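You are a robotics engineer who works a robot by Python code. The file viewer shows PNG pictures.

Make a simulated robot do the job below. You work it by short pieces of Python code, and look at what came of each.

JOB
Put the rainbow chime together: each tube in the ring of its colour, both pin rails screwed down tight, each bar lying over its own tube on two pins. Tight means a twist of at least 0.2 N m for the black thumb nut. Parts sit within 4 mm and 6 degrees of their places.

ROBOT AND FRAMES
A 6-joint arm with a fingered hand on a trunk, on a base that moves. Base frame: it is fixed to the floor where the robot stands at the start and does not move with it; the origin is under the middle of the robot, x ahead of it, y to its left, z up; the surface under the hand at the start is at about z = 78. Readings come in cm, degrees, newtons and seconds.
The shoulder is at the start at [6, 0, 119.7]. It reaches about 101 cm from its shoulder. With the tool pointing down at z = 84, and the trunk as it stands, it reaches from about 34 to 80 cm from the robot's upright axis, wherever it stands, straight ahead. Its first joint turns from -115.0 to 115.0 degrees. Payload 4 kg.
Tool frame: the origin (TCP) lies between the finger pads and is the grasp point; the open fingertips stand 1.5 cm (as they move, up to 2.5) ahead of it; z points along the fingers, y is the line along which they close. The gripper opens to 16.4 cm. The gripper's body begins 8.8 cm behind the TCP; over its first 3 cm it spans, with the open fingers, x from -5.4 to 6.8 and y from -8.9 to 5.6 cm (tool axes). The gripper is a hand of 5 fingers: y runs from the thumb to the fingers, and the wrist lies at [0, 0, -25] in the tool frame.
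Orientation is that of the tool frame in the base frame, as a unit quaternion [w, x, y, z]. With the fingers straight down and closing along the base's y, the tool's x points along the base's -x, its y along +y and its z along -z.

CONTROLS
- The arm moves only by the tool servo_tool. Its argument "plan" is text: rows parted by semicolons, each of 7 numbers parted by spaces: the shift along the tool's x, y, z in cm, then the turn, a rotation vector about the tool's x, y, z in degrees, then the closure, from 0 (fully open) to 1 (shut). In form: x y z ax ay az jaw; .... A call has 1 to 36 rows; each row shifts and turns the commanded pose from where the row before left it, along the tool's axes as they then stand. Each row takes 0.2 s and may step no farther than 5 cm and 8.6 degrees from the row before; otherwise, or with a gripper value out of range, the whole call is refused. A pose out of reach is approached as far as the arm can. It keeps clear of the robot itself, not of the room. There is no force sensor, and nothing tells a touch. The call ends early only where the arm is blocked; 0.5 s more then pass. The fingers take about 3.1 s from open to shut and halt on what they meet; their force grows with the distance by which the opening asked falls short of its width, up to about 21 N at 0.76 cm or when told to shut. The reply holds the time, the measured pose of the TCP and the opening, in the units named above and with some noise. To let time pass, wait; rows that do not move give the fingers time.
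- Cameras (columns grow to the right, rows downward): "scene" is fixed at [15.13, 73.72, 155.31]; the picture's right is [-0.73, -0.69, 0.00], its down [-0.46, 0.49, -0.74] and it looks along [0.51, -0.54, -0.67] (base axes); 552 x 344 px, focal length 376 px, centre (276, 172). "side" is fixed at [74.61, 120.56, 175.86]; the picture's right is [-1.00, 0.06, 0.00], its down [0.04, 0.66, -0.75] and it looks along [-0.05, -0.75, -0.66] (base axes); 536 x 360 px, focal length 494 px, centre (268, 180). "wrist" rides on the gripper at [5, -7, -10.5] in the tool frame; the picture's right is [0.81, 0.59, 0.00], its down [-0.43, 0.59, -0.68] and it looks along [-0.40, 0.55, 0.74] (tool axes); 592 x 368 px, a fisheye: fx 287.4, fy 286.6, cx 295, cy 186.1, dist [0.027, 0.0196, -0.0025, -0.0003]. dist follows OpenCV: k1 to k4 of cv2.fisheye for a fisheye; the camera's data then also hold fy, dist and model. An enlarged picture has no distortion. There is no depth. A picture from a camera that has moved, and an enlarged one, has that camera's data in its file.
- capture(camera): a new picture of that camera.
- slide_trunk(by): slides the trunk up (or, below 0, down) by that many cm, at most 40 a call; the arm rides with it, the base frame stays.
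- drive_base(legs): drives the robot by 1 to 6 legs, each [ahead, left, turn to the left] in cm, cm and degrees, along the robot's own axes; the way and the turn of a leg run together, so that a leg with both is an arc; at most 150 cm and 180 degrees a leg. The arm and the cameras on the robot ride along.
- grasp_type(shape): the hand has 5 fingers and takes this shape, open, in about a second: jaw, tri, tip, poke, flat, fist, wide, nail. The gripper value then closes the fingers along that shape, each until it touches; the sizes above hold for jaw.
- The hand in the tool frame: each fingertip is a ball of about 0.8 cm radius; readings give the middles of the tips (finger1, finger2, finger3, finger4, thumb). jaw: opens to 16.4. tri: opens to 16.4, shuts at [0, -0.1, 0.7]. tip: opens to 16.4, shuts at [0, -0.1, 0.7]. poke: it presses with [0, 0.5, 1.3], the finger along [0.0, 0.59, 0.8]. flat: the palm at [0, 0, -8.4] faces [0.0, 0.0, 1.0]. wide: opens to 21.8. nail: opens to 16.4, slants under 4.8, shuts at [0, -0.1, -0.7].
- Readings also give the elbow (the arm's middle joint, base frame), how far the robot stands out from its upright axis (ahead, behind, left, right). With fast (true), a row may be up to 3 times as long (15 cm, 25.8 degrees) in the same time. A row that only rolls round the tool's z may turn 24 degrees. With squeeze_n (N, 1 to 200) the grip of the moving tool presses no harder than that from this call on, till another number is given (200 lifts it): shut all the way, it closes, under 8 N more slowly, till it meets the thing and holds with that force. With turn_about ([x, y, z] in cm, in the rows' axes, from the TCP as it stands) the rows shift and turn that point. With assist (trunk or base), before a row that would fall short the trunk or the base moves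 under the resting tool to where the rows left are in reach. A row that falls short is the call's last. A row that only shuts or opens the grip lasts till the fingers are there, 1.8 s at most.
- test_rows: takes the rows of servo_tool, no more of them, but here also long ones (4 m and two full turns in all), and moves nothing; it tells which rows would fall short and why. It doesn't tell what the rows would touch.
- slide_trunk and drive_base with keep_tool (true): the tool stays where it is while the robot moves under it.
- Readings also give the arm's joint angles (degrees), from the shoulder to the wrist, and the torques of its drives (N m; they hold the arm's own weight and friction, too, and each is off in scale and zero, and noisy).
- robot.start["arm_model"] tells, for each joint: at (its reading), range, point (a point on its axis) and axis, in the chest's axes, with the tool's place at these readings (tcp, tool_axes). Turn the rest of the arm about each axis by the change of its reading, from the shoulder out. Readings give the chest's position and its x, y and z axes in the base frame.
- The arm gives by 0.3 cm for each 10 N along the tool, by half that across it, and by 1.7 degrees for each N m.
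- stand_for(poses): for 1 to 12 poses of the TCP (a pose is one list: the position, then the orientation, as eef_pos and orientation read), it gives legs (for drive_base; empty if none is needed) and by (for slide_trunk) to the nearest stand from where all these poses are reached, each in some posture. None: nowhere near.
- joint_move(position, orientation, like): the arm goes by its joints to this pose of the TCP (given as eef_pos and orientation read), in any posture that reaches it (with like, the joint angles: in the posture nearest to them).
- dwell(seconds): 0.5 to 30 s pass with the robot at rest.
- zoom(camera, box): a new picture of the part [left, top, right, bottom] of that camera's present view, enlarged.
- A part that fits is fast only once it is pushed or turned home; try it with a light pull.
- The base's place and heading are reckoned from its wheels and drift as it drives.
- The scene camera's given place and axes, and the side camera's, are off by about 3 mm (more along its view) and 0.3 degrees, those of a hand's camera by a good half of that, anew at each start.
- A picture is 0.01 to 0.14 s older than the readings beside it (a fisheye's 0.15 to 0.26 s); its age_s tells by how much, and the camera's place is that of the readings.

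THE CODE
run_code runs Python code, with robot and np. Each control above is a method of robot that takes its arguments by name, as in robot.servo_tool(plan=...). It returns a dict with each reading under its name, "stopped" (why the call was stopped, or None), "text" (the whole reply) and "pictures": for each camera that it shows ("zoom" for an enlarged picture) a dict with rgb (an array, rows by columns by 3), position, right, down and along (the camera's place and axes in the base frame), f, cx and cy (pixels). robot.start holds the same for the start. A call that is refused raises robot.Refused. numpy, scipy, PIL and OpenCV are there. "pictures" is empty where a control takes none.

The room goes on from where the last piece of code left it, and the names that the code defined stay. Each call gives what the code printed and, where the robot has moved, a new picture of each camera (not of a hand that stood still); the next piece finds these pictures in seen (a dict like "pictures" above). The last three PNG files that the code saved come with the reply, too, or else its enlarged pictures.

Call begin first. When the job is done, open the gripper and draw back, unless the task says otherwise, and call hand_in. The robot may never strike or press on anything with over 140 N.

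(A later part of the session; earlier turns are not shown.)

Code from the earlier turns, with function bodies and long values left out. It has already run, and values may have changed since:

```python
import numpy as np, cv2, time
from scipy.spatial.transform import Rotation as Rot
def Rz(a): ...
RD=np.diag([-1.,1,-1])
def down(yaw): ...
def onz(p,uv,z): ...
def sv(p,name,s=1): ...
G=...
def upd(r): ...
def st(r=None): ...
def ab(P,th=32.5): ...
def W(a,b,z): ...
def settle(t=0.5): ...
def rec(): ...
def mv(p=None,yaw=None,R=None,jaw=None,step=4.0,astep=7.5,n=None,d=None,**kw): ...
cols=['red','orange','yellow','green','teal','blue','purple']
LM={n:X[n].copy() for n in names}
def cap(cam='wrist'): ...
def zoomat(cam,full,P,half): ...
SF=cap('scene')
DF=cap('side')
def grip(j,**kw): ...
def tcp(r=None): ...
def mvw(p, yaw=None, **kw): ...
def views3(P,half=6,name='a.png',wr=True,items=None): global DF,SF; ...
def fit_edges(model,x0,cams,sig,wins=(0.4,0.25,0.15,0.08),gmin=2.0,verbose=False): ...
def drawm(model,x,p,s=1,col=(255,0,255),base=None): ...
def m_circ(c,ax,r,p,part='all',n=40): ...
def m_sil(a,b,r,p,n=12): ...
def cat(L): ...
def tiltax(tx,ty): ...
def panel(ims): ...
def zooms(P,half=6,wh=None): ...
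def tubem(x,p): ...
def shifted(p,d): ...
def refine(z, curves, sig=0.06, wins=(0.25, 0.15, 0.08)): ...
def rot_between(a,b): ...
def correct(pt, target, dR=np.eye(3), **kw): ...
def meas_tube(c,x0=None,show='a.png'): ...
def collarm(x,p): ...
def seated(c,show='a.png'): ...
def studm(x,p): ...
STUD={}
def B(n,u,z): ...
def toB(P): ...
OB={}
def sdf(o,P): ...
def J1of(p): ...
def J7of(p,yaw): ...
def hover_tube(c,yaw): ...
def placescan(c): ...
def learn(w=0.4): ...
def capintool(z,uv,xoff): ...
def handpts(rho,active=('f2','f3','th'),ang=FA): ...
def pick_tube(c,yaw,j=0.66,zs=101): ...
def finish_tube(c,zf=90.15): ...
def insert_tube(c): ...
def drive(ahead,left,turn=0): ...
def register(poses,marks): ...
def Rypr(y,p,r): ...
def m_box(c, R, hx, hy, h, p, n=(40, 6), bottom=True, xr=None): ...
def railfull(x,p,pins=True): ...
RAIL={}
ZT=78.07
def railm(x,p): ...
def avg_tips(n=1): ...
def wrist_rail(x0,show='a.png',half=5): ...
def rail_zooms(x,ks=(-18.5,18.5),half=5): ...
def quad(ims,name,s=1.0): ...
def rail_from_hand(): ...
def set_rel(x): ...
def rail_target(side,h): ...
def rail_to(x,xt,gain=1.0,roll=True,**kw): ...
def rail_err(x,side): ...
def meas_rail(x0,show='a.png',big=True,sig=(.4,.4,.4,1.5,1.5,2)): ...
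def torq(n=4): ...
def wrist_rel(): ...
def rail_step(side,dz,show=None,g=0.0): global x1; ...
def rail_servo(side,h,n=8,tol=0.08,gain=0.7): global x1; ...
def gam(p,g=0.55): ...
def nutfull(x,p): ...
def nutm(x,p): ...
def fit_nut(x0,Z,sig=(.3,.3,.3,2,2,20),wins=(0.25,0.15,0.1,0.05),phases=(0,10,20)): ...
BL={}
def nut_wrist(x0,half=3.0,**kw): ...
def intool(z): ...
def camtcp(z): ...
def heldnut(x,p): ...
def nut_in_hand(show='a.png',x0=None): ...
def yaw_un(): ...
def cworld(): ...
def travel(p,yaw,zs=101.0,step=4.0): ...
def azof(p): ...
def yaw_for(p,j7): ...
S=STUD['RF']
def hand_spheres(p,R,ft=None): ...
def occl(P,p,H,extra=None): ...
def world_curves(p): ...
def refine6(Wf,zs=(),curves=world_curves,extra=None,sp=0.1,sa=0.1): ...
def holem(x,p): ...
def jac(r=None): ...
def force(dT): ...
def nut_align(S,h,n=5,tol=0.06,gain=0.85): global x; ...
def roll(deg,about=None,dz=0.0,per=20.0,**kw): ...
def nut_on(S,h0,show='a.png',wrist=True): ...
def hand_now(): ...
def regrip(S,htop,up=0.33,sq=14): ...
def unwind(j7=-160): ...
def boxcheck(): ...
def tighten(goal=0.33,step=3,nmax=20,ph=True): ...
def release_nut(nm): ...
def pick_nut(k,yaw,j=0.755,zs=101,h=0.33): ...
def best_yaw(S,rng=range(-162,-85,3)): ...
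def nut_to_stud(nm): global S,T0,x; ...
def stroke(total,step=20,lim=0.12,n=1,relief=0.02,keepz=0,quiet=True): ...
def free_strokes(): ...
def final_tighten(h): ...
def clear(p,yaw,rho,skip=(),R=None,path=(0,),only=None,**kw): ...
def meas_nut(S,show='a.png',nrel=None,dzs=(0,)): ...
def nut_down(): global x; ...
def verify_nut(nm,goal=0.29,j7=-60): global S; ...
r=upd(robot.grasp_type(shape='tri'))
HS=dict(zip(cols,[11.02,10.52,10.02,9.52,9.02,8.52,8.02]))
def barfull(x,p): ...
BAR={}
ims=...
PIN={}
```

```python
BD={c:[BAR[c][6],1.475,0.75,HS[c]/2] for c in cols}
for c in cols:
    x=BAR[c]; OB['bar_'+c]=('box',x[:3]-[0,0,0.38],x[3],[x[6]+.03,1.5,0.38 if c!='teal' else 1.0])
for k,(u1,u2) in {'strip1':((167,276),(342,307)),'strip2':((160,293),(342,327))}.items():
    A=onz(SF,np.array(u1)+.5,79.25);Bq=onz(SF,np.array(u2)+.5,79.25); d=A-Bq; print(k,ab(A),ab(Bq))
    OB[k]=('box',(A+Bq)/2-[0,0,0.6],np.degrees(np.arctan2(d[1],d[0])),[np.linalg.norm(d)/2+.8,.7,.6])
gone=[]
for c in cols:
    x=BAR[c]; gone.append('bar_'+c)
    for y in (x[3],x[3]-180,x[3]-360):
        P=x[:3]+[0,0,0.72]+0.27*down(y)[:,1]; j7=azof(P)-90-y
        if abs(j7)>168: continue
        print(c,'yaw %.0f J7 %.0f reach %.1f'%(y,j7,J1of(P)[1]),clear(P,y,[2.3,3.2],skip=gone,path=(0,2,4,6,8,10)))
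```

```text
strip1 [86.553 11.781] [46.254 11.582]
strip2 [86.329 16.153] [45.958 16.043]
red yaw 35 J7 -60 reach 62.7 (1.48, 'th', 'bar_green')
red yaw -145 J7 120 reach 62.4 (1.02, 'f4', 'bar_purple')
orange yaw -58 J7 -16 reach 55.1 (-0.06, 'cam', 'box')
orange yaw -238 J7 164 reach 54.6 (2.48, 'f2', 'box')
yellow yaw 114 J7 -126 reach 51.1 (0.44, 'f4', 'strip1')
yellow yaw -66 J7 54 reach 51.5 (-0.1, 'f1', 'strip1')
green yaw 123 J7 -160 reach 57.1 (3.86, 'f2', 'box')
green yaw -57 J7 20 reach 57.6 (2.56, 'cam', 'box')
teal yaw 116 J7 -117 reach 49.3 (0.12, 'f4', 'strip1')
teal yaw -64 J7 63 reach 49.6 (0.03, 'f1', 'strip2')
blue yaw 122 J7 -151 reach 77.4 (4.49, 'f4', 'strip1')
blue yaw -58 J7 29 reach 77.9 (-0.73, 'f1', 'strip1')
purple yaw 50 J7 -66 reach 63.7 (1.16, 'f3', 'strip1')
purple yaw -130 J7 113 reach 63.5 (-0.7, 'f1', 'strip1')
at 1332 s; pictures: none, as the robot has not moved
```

```python
def barm(c): return lambda x,p: barfull([*x[:6],*BD[c]],p)
def bar_model(c,H):
    m=barm(c)
    def f(x,p):
        P,T,ok=m(x,p); key=id(p)
        if key not in cache: cache[key]=~occl(P,p,H)
        return P,T,ok&cache[key]
    cache={}
    return f
def meas_bar(c,x0,show='a.png',sig=(.4,.4,.4,2,2,3),wrist=True,refine=True,wins=(0.4,0.25,0.15,0.1,0.06)):
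    Wf=cap(); R0=Rypr(*x0[3:6]); p,R=camtcp(Wf); ex=R0[:,0]*np.sign(R0[:,0]@R[:,0]); d=np.zeros(6); qq=[]
    zw=zoomat('wrist',Wf,x0[:3]+2.0*ex,6.0)
    if refine:
        bc=x0[:3]+np.outer(np.linspace(-1,1,9)*BD[c][0],R0[:,0])-[0,0,.4]
        (Wf,zw),d,qq=refine6(Wf,[zw],curves=world_now,extra=(bc,np.full(9,2.0)))
    p,R=camtcp(Wf); H=hand_spheres(p,R)
    Z=[zoomat(cam,F,x0[:3]+k*4.6*R0[:,0],4.6) for cam,F in (('scene',SF),('side',DF)) for k in (1,-1)]+([zw] if wrist else [])
    mdl=bar_model(c,H); x,q=fit_edges(mdl,x0[:6],Z,sig,wins)
    if show:
        ims=[drawm(mdl,x,z) for z in Z]; A=np.vstack([np.hstack([i[:344,:536] for i in ims[:2]]),np.hstack([i[:344,:536] for i in ims[2:4]])])
        sv(np.hstack([A,cv2.resize(ims[4],(688,688))]) if wrist else A,show)
    G.hp,G.hR=p,R
    return x,[a for a,b in q]
PLACED={}
def world_now(p):
    P,T,ok=world_curves(p)
    for c,x in PLACED.items():
        # drop what the placed bars hide, and add their own edges
        R=Rypr(*x[3:6]); o=p['position']; t=(x[2]-0.35-o[2])/(P[:,2]-o[2]); Q=(o+(P-o)*t[:,None]-x[:3])@R
        ok=ok&~((abs(Q[:,0])<BD[c][0]+.6)&(abs(Q[:,1])<2.1))
    return cat([(P,T,ok)]+[m_box(x[:3],Rypr(*x[3:6]),BD[c][0],1.475,.75,p,(50,10),bottom=False) for c,x in PLACED.items()])
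def set_brel(x): G.b_c=G.hR.T@(x[:3]-G.hp); G.b_R=G.hR.T@Rypr(*x[3:6])
def bar_from_hand():
    p,R=tcp(); return np.array([*(p+R@G.b_c),*Rot.from_matrix(R@G.b_R).as_euler('ZYX',degrees=True)])
def approach_bar(c,yaw,j=0.72,tilt=False):
    x=BAR[c][:6].copy(); ey=down(yaw)[:,1]; P=x[:3]+0.25*ey
    grip(j); travel(P+[0,0,3.6],yaw); settle(); learn(0.5)
    Wf=cap(); zw=zoomat('wrist',Wf,x[:3]+2*down(yaw)[:,0],6); p,R=camtcp(Wf)
    xx,q=fit_edges(bar_model(c,hand_spheres(p,R)),x,[zw],(.3,.3,.02,.3,.02,.02),(0.3,0.2,0.1,0.06)); print('seen-expected',xx-x,q)
    assert np.linalg.norm(xx[:2]-x[:2])<0.45
    G.gp=(xx[:3]+x[:3])/2+0.25*ey
def touch_down(fz=1.5):
    mvw([*G.gp[:2],ZT+1.85],step=0.8); T0=torq(3)
    for k in range(8):
        mv(d=(0,0,-0.11)); T=torq(2); F=force(T-T0); print('  z %.2f'%(tcp()[0][2]-ZT),F.round(1))
        if F[2]>fz: break
    G.T0=T0
c='red'; approach_bar(c,BAR[c][3]); touch_down()
views3(BAR[c][:3],5,'b.png')
grip(1.0,squeeze_n=10); T=torq(2); print(force(T-G.T0).round(1),G.last['gripper_width'],G.last['fingertips'])
mv(d=(0,0,1.0),step=0.4); settle(); x0=BAR[c][:6]+[0,0,0.9,0,0,0]
xb,q=meas_bar(c,x0,refine=False); set_brel(xb); print(xb-BAR[c][:6],q,G.b_c,G.last['fingertips'])
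```

```text
seen-expected [-0.082 -0.021  0.078  0.004 -0.006 -0.004] [(140, 304)]
  z 2.01 [-0.  -0.1  0.1]
  z 1.98 [-0. -0. -0.]
  z 1.89 [-0.  -0.1  0. ]
  z 1.72 [-0.  -0.  -0.1]
  z 1.53 [-0.5  0.   2. ]
[-0.7  0.2  2.6] 3.01 [[9.3, -3.0, 0.31], [1.23, 1.65, 0.67], [-1.29, 1.82, 0.58], [-9.12, -3.02, 0.41], [0.03, -2.28, 0.6]]
[-0.065 -0.176  0.665  0.604  0.115  0.423] [31, 59, 41, 17, 31] [ 0.127 -0.27   1.005] [[11.21, -3.74, -1.05], [0.71, 0.77, 0.8], [-0.88, 0.84, 0.61], [-11.31, -3.76, -1.13], [0.03, -1.1, 0.74]]
at 1354 s; pictures: scene, wrist, side, b.png, a.png
```

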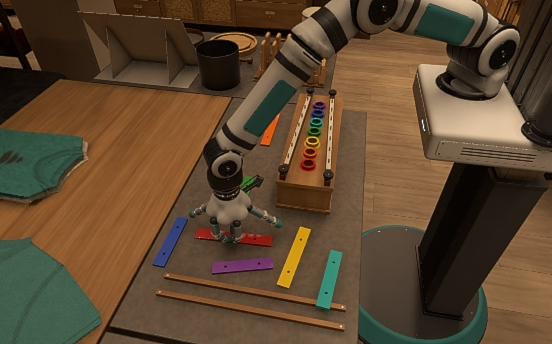

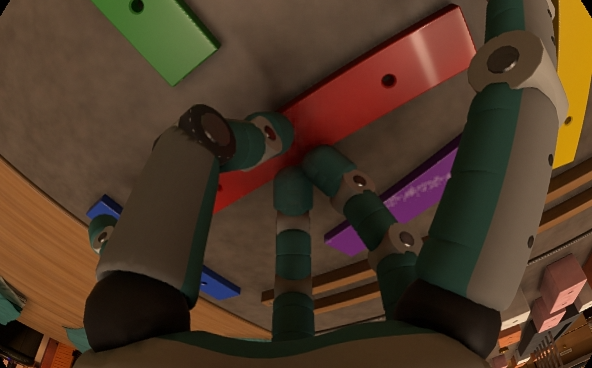

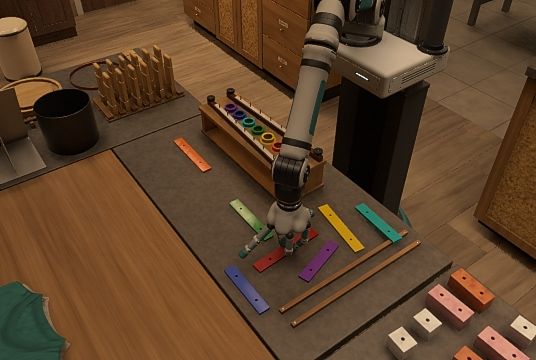

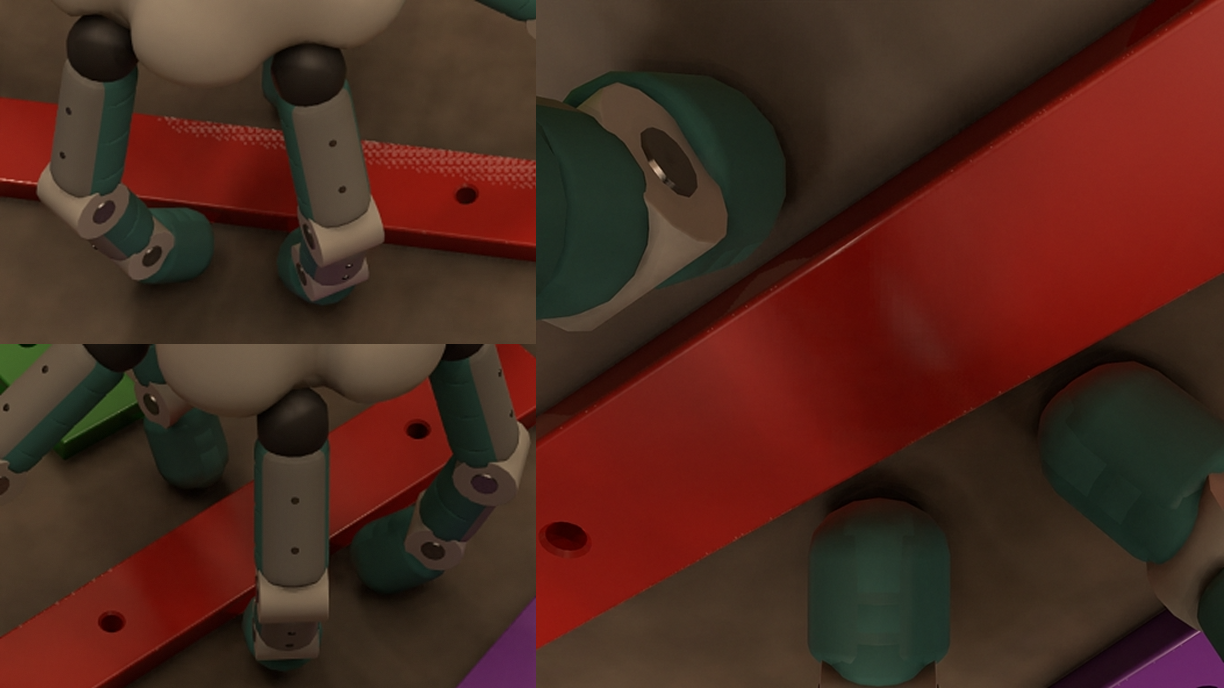

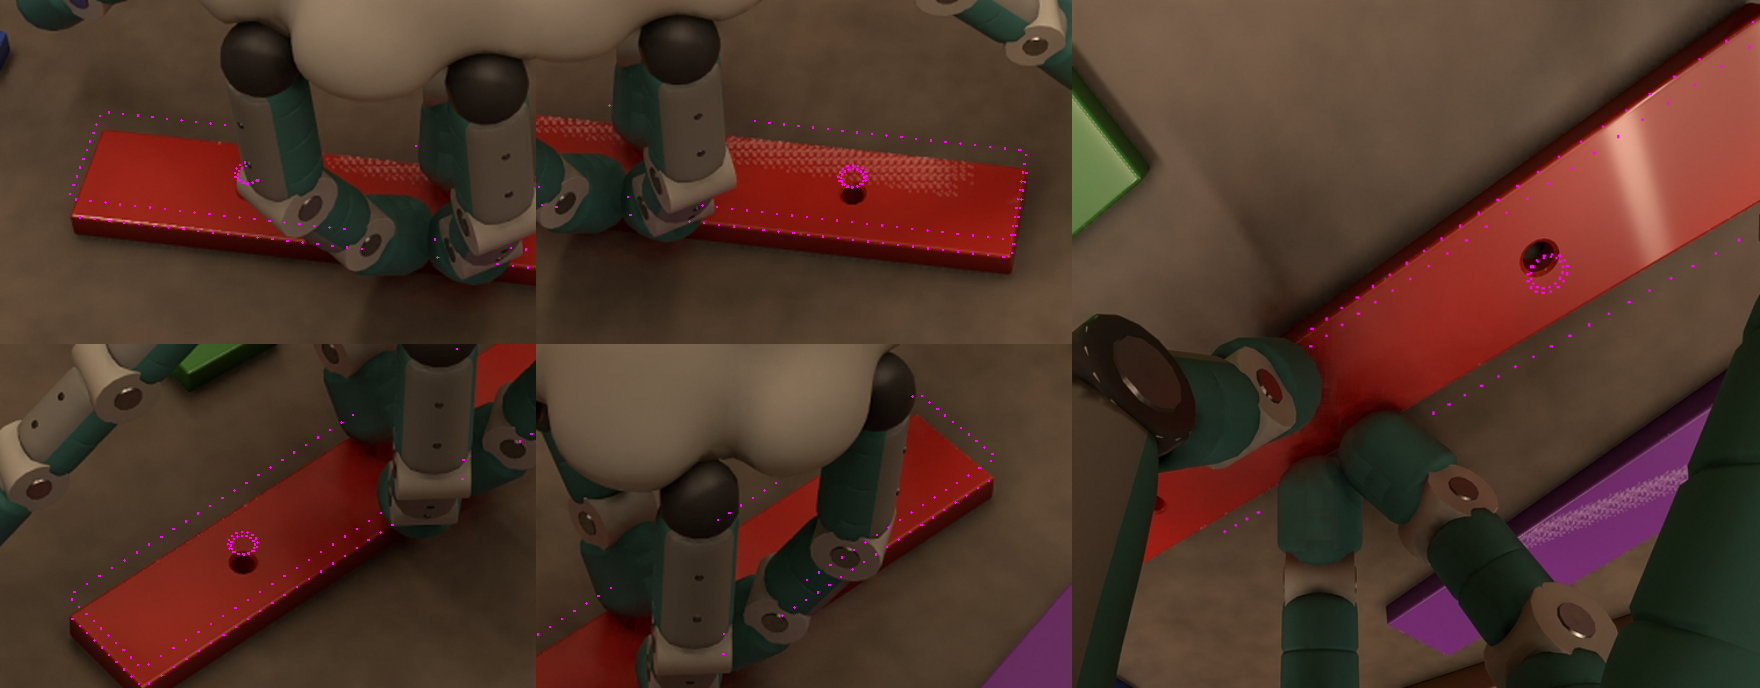

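```python
mv(d=(0,0,5),step=1.5); grip(0.72); mv(d=(0,0,12),step=3); grip(0.0)
r=upd(robot.grasp_type(shape='nail')); G.jaw=0.0; grip(0.72); settle()
xb,q=meas_bar('red',BAR['red'][:6],None,sig=(.4,.4,.05,2,.05,.05),wrist=False,refine=False); print(xb-BAR['red'][:6],q); BAR['red'][:6]=xb
def touch_down(fz=1.5,z0=0.9):
    mvw([*G.gp[:2],ZT+z0+0.8],step=0.8); mvw([*G.gp[:2],ZT+z0],step=0.4); T0=torq(3)
    for k in range(10):
        mv(d=(0,0,-0.11)); T=torq(2); F=force(T-T0); print('  z %.2f'%(tcp()[0][2]-ZT),F.round(1))
        if F[2]>fz: break
    G.T0=T0
c='red'; approach_bar(c,BAR[c][3]); touch_down(); print(G.last['fingertips'])
views3(BAR[c][:3],5,'b.png')
```

```text
[-0.06  -0.111 -0.02   0.67  -0.051  0.059] [136, 137, 149, 135]
seen-expected [-0.042  0.008  0.004 -0.015  0.001 -0.004] [(116, 304)]
  z 0.84 [ 0.1  0.  -0.2]
  z 0.81 [ 0.  0. -0.]
  z 0.68 [0.  0.1 0. ]
  z 0.57 [-0.   0.1  0. ]
  z 0.44 [ 0.1  0.1 -0.1]
  z 0.21 [ 0. -0. -0.]
  z 0.25 [ 0.1 -0.   0. ]
  z 0.23 [-0.  -0.1  0. ]
  z 0.02 [0.  0.  0.3]
  z -0.02 [ 0.3 -0.4  2.6]
[[11.33, -3.61, -1.14], [1.88, 2.45, -0.81], [-1.8, 2.49, -0.78], [-11.25, -3.71, -0.93], [-0.02, -3.08, -0.82]]
at 1387 s; pictures: scene, wrist, side, b.png
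```

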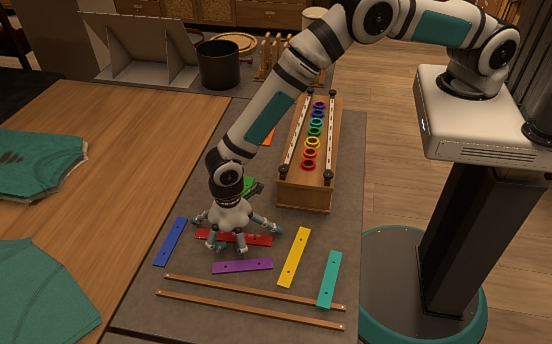

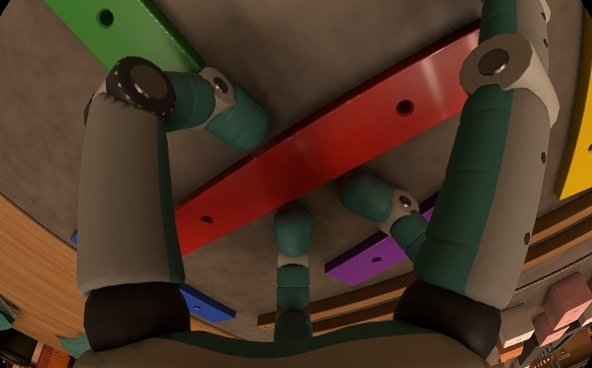

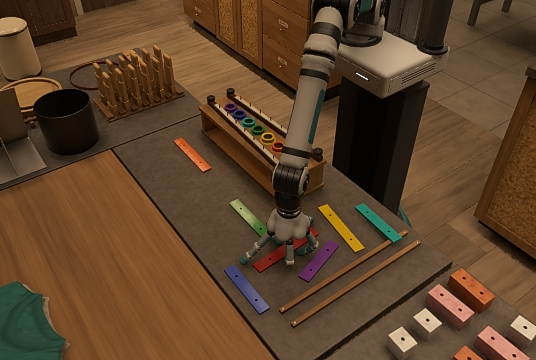

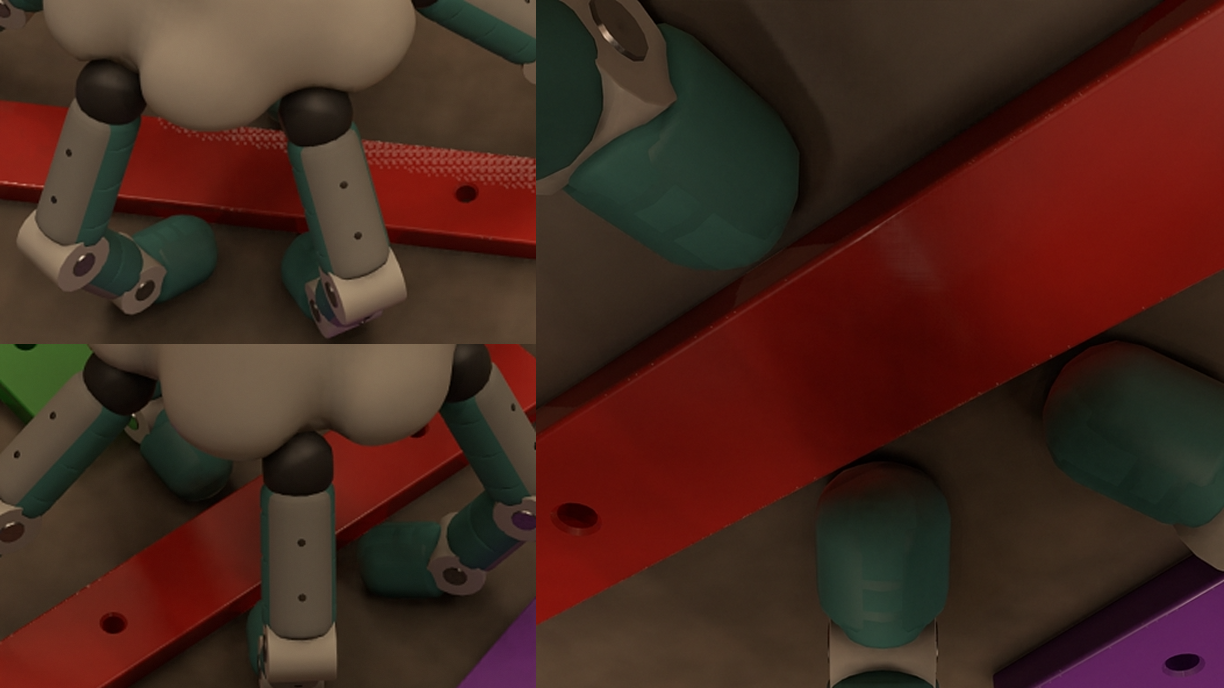

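```python
grip(1.0,squeeze_n=5); T=torq(1); print(force(T-G.T0).round(1),G.last['gripper_width'],G.last['fingertips'])
mv(d=(0,0,1.6),step=0.8); settle(); x0=BAR[c][:6]+[0,0,1.5,0,0,0]
print(G.last['gripper_width'],G.last['fingertips'],force(torq(2)-G.T0).round(1))
xb,q=meas_bar(c,x0,refine=False); set_brel(xb); print(xb-BAR[c][:6],q,G.b_c)
```

```text
[-0.2 -0.1  2.6] 3.19 [[10.89, -3.48, -0.75], [1.31, 1.92, -0.74], [-1.28, 1.88, -0.81], [-10.82, -3.46, -0.73], [-0.03, -2.53, -0.74]]
3.07 [[10.26, -3.28, -0.2], [1.17, 1.81, -0.8], [-1.33, 1.81, -0.77], [-10.2, -3.27, -0.08], [-0.03, -2.53, -0.74]] [-0.  -0.  -1.1]
[-0.046 -0.107  1.466  1.01  -0.675 -1.113] [50, 108, 116, 30, 96] [ 0.033 -0.184 -0.613]
at 1390 s; pictures: scene, wrist, side, a.png
```

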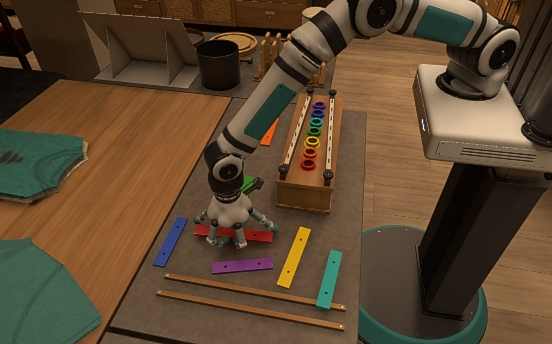

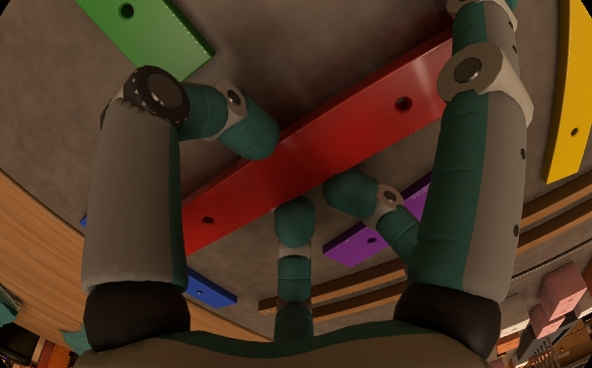

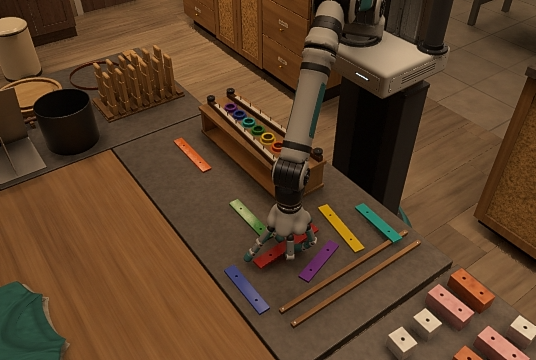

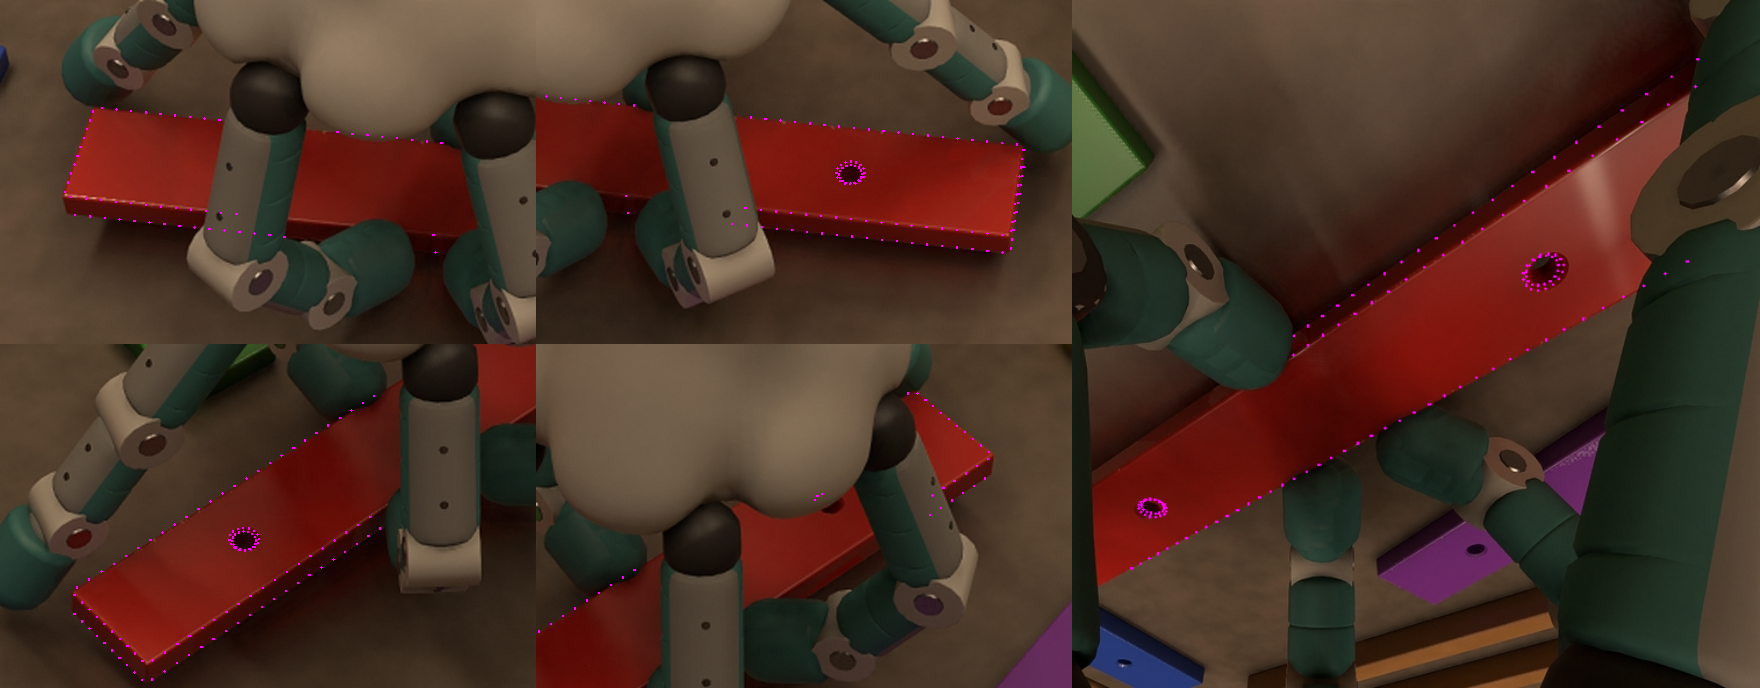

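```python
def bar_in_hand(c,x0=None):
    Wf=cap(); p,R=camtcp(Wf); zw=zoomat('wrist',Wf,p+R@(G.b_c+[2,0,0]),6); zt=intool(zw); ft=intool(Wf)
    x0=np.array([*(RD@G.b_c),*Rot.from_matrix(RD@G.b_R).as_euler('ZYX',degrees=True)])
    x,q=fit_edges(bar_model(c,hand_spheres(np.zeros(3),RD)),x0,[zt,ft],(.3,.3,.3,2,2,3),(0.3,0.2,0.1,0.06))
    return x,[a for a,b in q]
for k in range(4):
    if k: upd(robot.dwell(seconds=5)); mv(d=(0,0,0.1*(-1)**k))
    print(G.last['time'],*bar_in_hand(c),G.last['gripper_width'],G.last['fingertips'])
sv(cap(),'a.png',1.5)
```

```text
1390.2 [-0.086 -0.339  0.835  1.379 -0.629 -2.446] [136, 125] 3.13 [[10.26, -3.28, -0.2], [1.29, 1.85, -0.84], [-1.33, 1.81, -0.77], [-10.2, -3.27, -0.08], [-0.05, -2.5, -0.66]]
1395.7 [-0.026 -0.312  0.656 -0.208 -3.247 -8.31 ] [136, 127] 3.07 [[10.26, -3.28, -0.2], [1.39, 1.85, -0.73], [-1.33, 1.81, -0.77], [-10.2, -3.27, -0.08], [-0.07, -2.4, -0.81]]
1401.4 [-0.038 -0.321  0.641  0.763 -1.8   -8.682] [139, 131] 3.05 [[10.26, -3.28, -0.2], [1.4, 1.73, -0.68], [-1.33, 1.81, -0.77], [-10.2, -3.27, -0.08], [-0.09, -2.44, -0.78]]
1407.0 [-0.038 -0.336  0.594  0.634 -1.852 -9.823] [139, 125] 3.05 [[10.26, -3.28, -0.2], [1.36, 1.73, -0.7], [-1.26, 1.84, -0.71], [-10.2, -3.27, -0.08], [-0.09, -2.44, -0.78]]
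at 1407 s; pictures: scene, wrist, side, a.png
```

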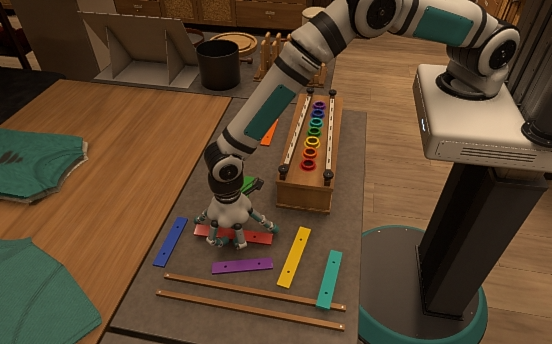

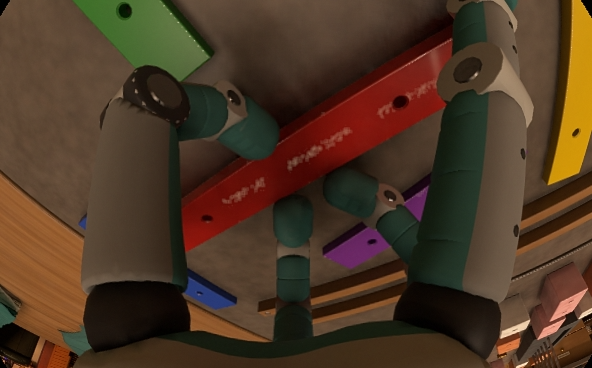

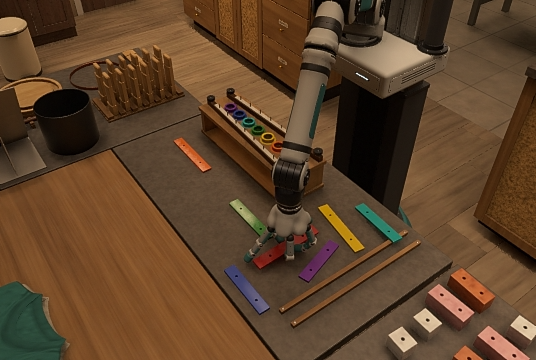

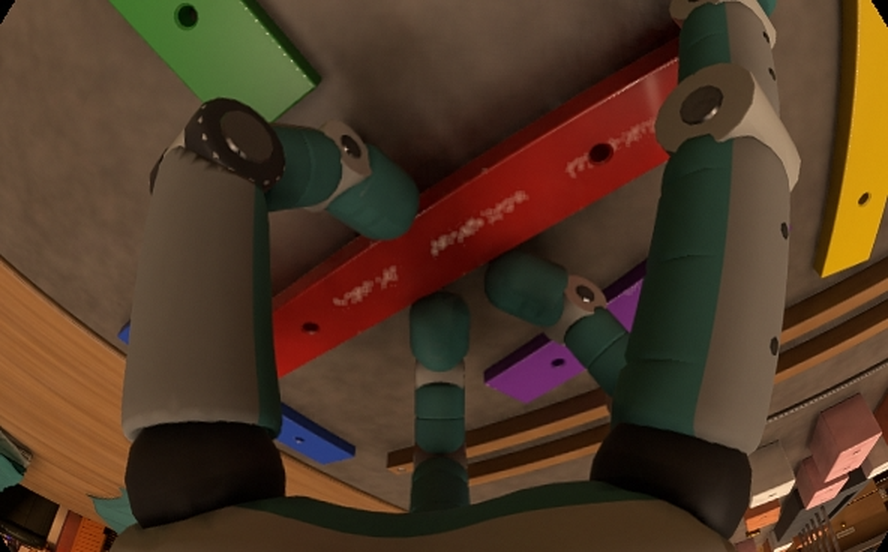

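```python
mv(d=(0,0,-1.1),step=0.5); print(force(torq(1)-G.T0).round(1)); mv(d=(0,0,-0.35),step=0.5); print(force(torq(1)-G.T0).round(1))
grip(0.72); settle(); mv(d=(0,0,3),step=1); settle()
xb,q=meas_bar('red',BAR['red'][:6],None,sig=(.4,.4,.05,2,.05,.05),wrist=False,refine=False); print(xb-BAR['red'][:6],q); BAR['red'][:6]=xb
def stripm(x,p):
    c=W(66.4,x[0],x[2]); R=Rz(x[1]); return m_box(c,R,20.9,x[3],x[2]-ZT,p,(120,2))
STR={}; Zs=[zoomat(cam,F,W(a,14,79),6) for cam,F in (('scene',SF),('side',DF)) for a in (58,70,81)]
for k,b in ((1,11.7),(2,16.1)):
    x,q=fit_edges(stripm,[b,32.6,79.25,0.6],Zs,[.3,.5,.2,.2],(0.4,0.25,0.15,0.1,0.06)); print(k,x,[a for a,b in q]); STR[k]=x
quad([drawm(stripm,STR[2],Zs[i],base=drawm(stripm,STR[1],Zs[i])) for i in (1,2,4,5)],'a.png',1.2)
```

```text
[0.3 0.5 2.7]
[ 0.1 -0.6  8.2]
[ 0.079  0.003 -0.014 -0.256  0.009  0.025] [62, 115, 132, 33]
1 [11.414 32.419 79.188  0.57 ] [140, 165, 128, 145, 159, 131]
2 [15.826 32.424 79.188  0.569] [154, 157, 139, 165, 159, 138]
at 1413 s; pictures: scene, wrist, side, a.png
```

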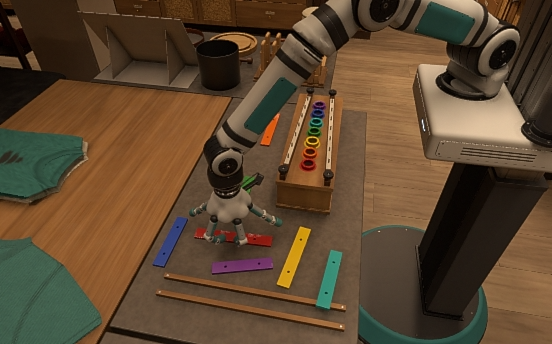

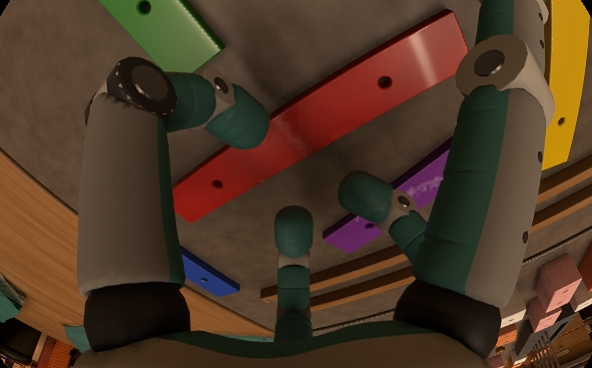

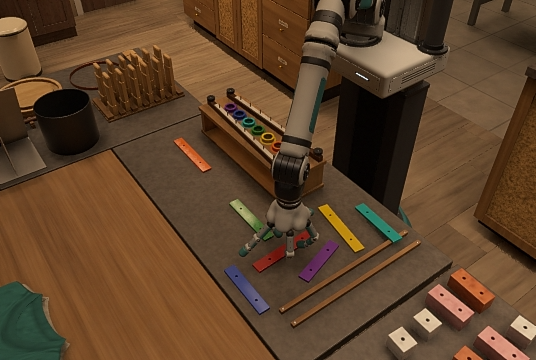

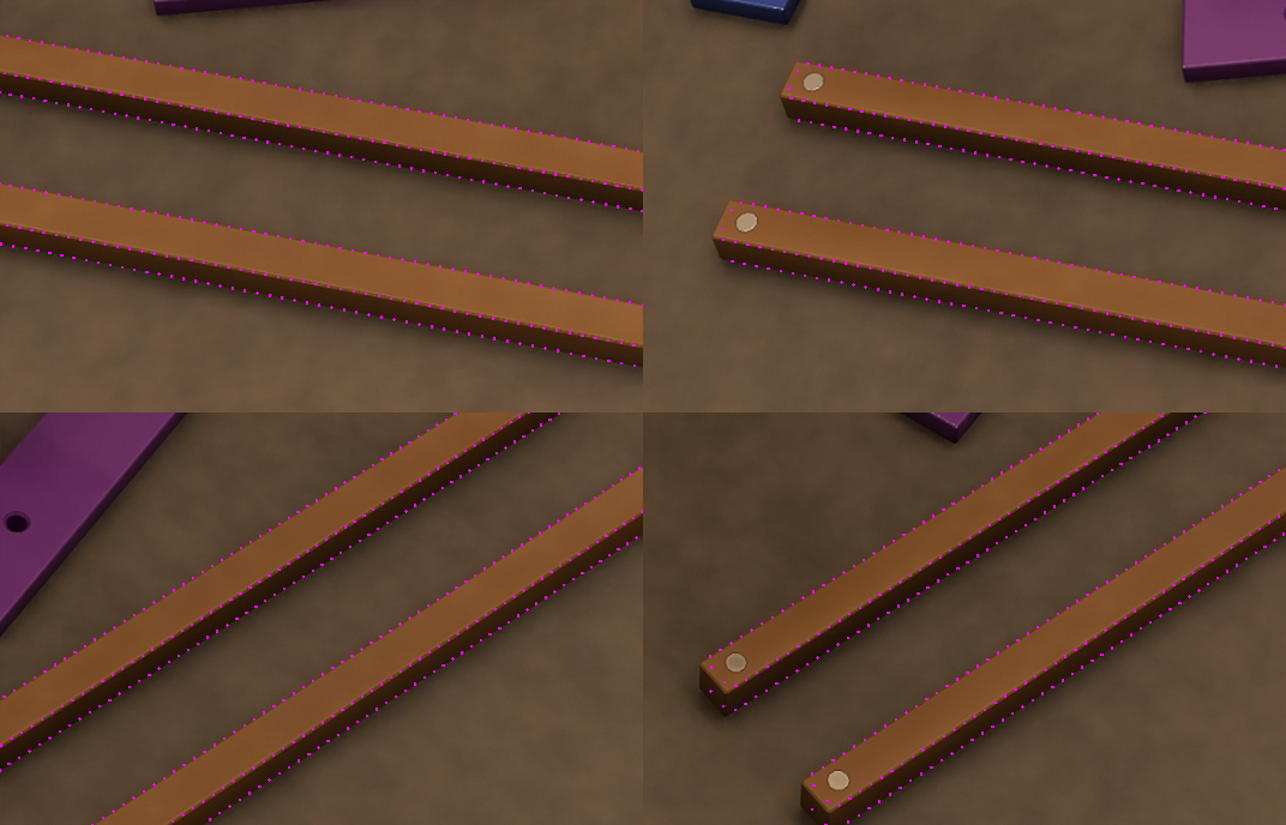

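```python
import inspect
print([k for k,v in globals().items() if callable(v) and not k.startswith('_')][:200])
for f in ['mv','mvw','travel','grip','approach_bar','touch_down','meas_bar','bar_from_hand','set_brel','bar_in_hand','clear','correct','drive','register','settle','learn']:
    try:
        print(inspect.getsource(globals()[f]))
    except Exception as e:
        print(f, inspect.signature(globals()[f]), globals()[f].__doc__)
for c in cols: print(c, np.round(BAR[c],2), np.round(BD[c],2), np.round(PIN[c],2).tolist())
print(STR)
st()
```

```text
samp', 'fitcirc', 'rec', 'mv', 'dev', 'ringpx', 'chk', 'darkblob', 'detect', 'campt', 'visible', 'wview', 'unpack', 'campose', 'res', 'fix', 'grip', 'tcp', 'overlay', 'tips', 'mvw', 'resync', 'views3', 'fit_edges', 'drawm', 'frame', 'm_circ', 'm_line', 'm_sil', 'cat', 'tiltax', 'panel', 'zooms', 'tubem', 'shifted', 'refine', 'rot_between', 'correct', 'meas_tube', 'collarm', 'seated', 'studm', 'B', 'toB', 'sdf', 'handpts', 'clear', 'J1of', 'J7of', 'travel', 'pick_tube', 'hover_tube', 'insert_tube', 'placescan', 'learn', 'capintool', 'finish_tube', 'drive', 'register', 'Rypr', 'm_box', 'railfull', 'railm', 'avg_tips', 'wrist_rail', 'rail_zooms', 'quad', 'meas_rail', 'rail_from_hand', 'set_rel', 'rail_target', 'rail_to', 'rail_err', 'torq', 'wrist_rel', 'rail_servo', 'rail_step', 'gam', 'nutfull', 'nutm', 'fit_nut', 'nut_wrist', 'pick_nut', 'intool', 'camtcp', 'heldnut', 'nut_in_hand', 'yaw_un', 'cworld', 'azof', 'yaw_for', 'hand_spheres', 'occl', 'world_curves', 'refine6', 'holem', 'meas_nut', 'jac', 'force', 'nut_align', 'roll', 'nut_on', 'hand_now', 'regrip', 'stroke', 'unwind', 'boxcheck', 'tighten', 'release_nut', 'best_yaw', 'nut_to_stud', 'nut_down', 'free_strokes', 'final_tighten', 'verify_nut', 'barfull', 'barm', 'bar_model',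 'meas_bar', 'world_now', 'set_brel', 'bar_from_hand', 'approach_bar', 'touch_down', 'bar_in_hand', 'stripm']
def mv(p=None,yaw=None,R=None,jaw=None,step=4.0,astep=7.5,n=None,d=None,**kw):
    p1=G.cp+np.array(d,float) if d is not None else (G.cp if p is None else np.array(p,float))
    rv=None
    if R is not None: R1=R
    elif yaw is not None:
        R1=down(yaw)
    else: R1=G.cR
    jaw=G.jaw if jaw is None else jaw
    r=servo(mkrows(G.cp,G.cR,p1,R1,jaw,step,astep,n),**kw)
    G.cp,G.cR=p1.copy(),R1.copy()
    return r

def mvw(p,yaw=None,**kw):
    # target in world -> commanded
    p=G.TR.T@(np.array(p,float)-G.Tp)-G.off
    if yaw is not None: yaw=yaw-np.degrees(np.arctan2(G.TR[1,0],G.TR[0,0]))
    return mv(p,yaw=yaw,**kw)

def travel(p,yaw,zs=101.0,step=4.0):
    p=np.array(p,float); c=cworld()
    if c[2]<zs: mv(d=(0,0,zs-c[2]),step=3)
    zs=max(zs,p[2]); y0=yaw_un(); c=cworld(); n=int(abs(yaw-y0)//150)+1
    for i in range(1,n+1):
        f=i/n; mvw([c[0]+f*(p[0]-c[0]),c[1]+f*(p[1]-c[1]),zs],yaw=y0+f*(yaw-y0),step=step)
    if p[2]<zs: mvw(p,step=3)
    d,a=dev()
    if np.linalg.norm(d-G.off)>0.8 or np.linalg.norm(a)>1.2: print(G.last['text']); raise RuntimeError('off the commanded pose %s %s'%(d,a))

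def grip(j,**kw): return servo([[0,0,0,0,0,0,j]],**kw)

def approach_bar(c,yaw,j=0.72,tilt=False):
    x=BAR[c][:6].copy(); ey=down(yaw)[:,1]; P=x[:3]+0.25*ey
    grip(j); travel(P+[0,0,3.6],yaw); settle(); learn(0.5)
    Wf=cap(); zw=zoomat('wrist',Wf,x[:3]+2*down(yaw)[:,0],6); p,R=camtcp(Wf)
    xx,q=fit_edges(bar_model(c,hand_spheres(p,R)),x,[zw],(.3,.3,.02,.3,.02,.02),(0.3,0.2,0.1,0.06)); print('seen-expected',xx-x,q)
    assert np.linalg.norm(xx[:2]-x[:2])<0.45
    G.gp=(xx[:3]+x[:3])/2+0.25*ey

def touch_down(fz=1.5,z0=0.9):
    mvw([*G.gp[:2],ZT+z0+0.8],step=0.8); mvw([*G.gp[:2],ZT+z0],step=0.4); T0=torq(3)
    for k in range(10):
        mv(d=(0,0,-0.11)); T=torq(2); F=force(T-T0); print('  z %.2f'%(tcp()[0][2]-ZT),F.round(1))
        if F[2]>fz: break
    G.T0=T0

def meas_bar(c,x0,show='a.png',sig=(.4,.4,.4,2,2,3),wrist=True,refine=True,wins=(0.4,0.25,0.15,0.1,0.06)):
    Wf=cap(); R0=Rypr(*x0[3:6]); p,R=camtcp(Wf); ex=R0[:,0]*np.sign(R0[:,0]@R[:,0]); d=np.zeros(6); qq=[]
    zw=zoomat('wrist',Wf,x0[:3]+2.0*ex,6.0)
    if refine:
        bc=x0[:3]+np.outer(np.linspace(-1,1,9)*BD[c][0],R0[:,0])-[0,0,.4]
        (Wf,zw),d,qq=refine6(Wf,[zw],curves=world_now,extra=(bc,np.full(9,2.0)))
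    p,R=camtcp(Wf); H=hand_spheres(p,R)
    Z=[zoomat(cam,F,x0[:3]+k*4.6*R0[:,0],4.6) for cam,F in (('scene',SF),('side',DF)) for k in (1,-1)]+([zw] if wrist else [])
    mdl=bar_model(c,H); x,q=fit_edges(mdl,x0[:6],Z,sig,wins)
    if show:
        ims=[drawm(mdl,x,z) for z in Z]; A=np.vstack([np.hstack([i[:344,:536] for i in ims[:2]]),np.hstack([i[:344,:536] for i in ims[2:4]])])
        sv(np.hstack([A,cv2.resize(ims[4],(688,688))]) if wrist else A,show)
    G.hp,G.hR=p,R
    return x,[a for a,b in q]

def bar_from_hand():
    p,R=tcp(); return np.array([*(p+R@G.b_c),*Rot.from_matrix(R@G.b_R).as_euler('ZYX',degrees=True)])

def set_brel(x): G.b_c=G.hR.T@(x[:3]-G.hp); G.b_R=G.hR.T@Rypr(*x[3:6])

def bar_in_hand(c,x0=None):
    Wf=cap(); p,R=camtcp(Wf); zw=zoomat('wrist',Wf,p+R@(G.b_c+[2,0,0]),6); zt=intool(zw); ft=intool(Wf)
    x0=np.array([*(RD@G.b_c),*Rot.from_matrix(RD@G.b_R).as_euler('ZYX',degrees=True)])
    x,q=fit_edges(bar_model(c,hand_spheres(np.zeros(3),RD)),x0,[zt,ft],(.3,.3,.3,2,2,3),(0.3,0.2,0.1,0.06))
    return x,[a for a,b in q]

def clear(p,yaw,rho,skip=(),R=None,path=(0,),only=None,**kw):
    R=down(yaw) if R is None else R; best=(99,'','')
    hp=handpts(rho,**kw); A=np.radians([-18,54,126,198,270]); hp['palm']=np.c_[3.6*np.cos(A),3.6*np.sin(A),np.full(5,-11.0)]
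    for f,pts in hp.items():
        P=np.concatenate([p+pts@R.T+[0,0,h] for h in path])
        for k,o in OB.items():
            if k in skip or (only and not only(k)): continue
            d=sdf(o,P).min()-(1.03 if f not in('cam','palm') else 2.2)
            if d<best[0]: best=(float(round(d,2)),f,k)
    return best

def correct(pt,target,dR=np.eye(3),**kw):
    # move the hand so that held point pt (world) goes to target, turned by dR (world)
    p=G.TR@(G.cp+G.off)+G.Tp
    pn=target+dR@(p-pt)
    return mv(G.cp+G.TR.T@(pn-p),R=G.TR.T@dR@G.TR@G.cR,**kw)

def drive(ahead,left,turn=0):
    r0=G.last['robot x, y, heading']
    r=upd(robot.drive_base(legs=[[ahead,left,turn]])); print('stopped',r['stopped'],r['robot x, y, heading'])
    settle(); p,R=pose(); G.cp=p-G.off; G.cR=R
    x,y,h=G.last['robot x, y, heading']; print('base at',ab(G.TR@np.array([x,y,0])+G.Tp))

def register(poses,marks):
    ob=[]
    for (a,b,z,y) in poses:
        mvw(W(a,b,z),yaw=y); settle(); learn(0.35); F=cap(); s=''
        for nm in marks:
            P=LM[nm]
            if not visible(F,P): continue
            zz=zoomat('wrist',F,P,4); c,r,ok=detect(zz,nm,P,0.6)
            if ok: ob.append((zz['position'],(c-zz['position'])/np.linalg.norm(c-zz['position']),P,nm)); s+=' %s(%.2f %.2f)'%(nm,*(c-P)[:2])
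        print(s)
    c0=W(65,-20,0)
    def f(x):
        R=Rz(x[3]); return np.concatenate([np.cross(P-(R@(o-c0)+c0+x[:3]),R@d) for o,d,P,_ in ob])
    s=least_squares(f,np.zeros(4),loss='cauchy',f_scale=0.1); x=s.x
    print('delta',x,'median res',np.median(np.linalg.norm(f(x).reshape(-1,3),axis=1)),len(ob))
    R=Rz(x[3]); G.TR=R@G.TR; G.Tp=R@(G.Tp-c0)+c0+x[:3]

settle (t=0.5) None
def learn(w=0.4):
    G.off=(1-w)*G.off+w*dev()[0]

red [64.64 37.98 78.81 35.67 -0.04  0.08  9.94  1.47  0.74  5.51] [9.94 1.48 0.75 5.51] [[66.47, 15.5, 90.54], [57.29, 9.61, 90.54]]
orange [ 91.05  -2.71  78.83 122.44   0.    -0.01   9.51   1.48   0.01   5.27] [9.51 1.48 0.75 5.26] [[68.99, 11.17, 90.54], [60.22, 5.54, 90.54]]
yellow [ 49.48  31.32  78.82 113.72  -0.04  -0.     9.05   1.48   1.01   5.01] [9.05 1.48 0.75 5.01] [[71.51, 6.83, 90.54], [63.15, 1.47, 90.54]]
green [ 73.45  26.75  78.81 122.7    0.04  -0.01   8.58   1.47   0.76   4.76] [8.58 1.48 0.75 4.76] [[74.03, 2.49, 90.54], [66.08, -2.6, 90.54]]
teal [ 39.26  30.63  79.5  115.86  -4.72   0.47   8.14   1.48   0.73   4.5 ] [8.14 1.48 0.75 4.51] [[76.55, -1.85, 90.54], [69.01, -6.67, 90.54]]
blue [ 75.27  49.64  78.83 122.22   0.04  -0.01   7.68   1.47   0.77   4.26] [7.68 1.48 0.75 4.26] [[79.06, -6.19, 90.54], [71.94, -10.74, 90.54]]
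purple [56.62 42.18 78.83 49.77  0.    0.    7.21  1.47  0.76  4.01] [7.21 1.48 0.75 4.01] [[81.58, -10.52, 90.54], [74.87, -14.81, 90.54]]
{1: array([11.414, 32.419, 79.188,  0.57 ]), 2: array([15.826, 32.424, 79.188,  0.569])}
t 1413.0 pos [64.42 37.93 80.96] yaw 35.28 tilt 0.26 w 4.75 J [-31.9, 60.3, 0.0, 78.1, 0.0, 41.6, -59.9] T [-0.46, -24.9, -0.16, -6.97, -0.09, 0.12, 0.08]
at 1413 s; pictures: none, as the robot has not moved
```

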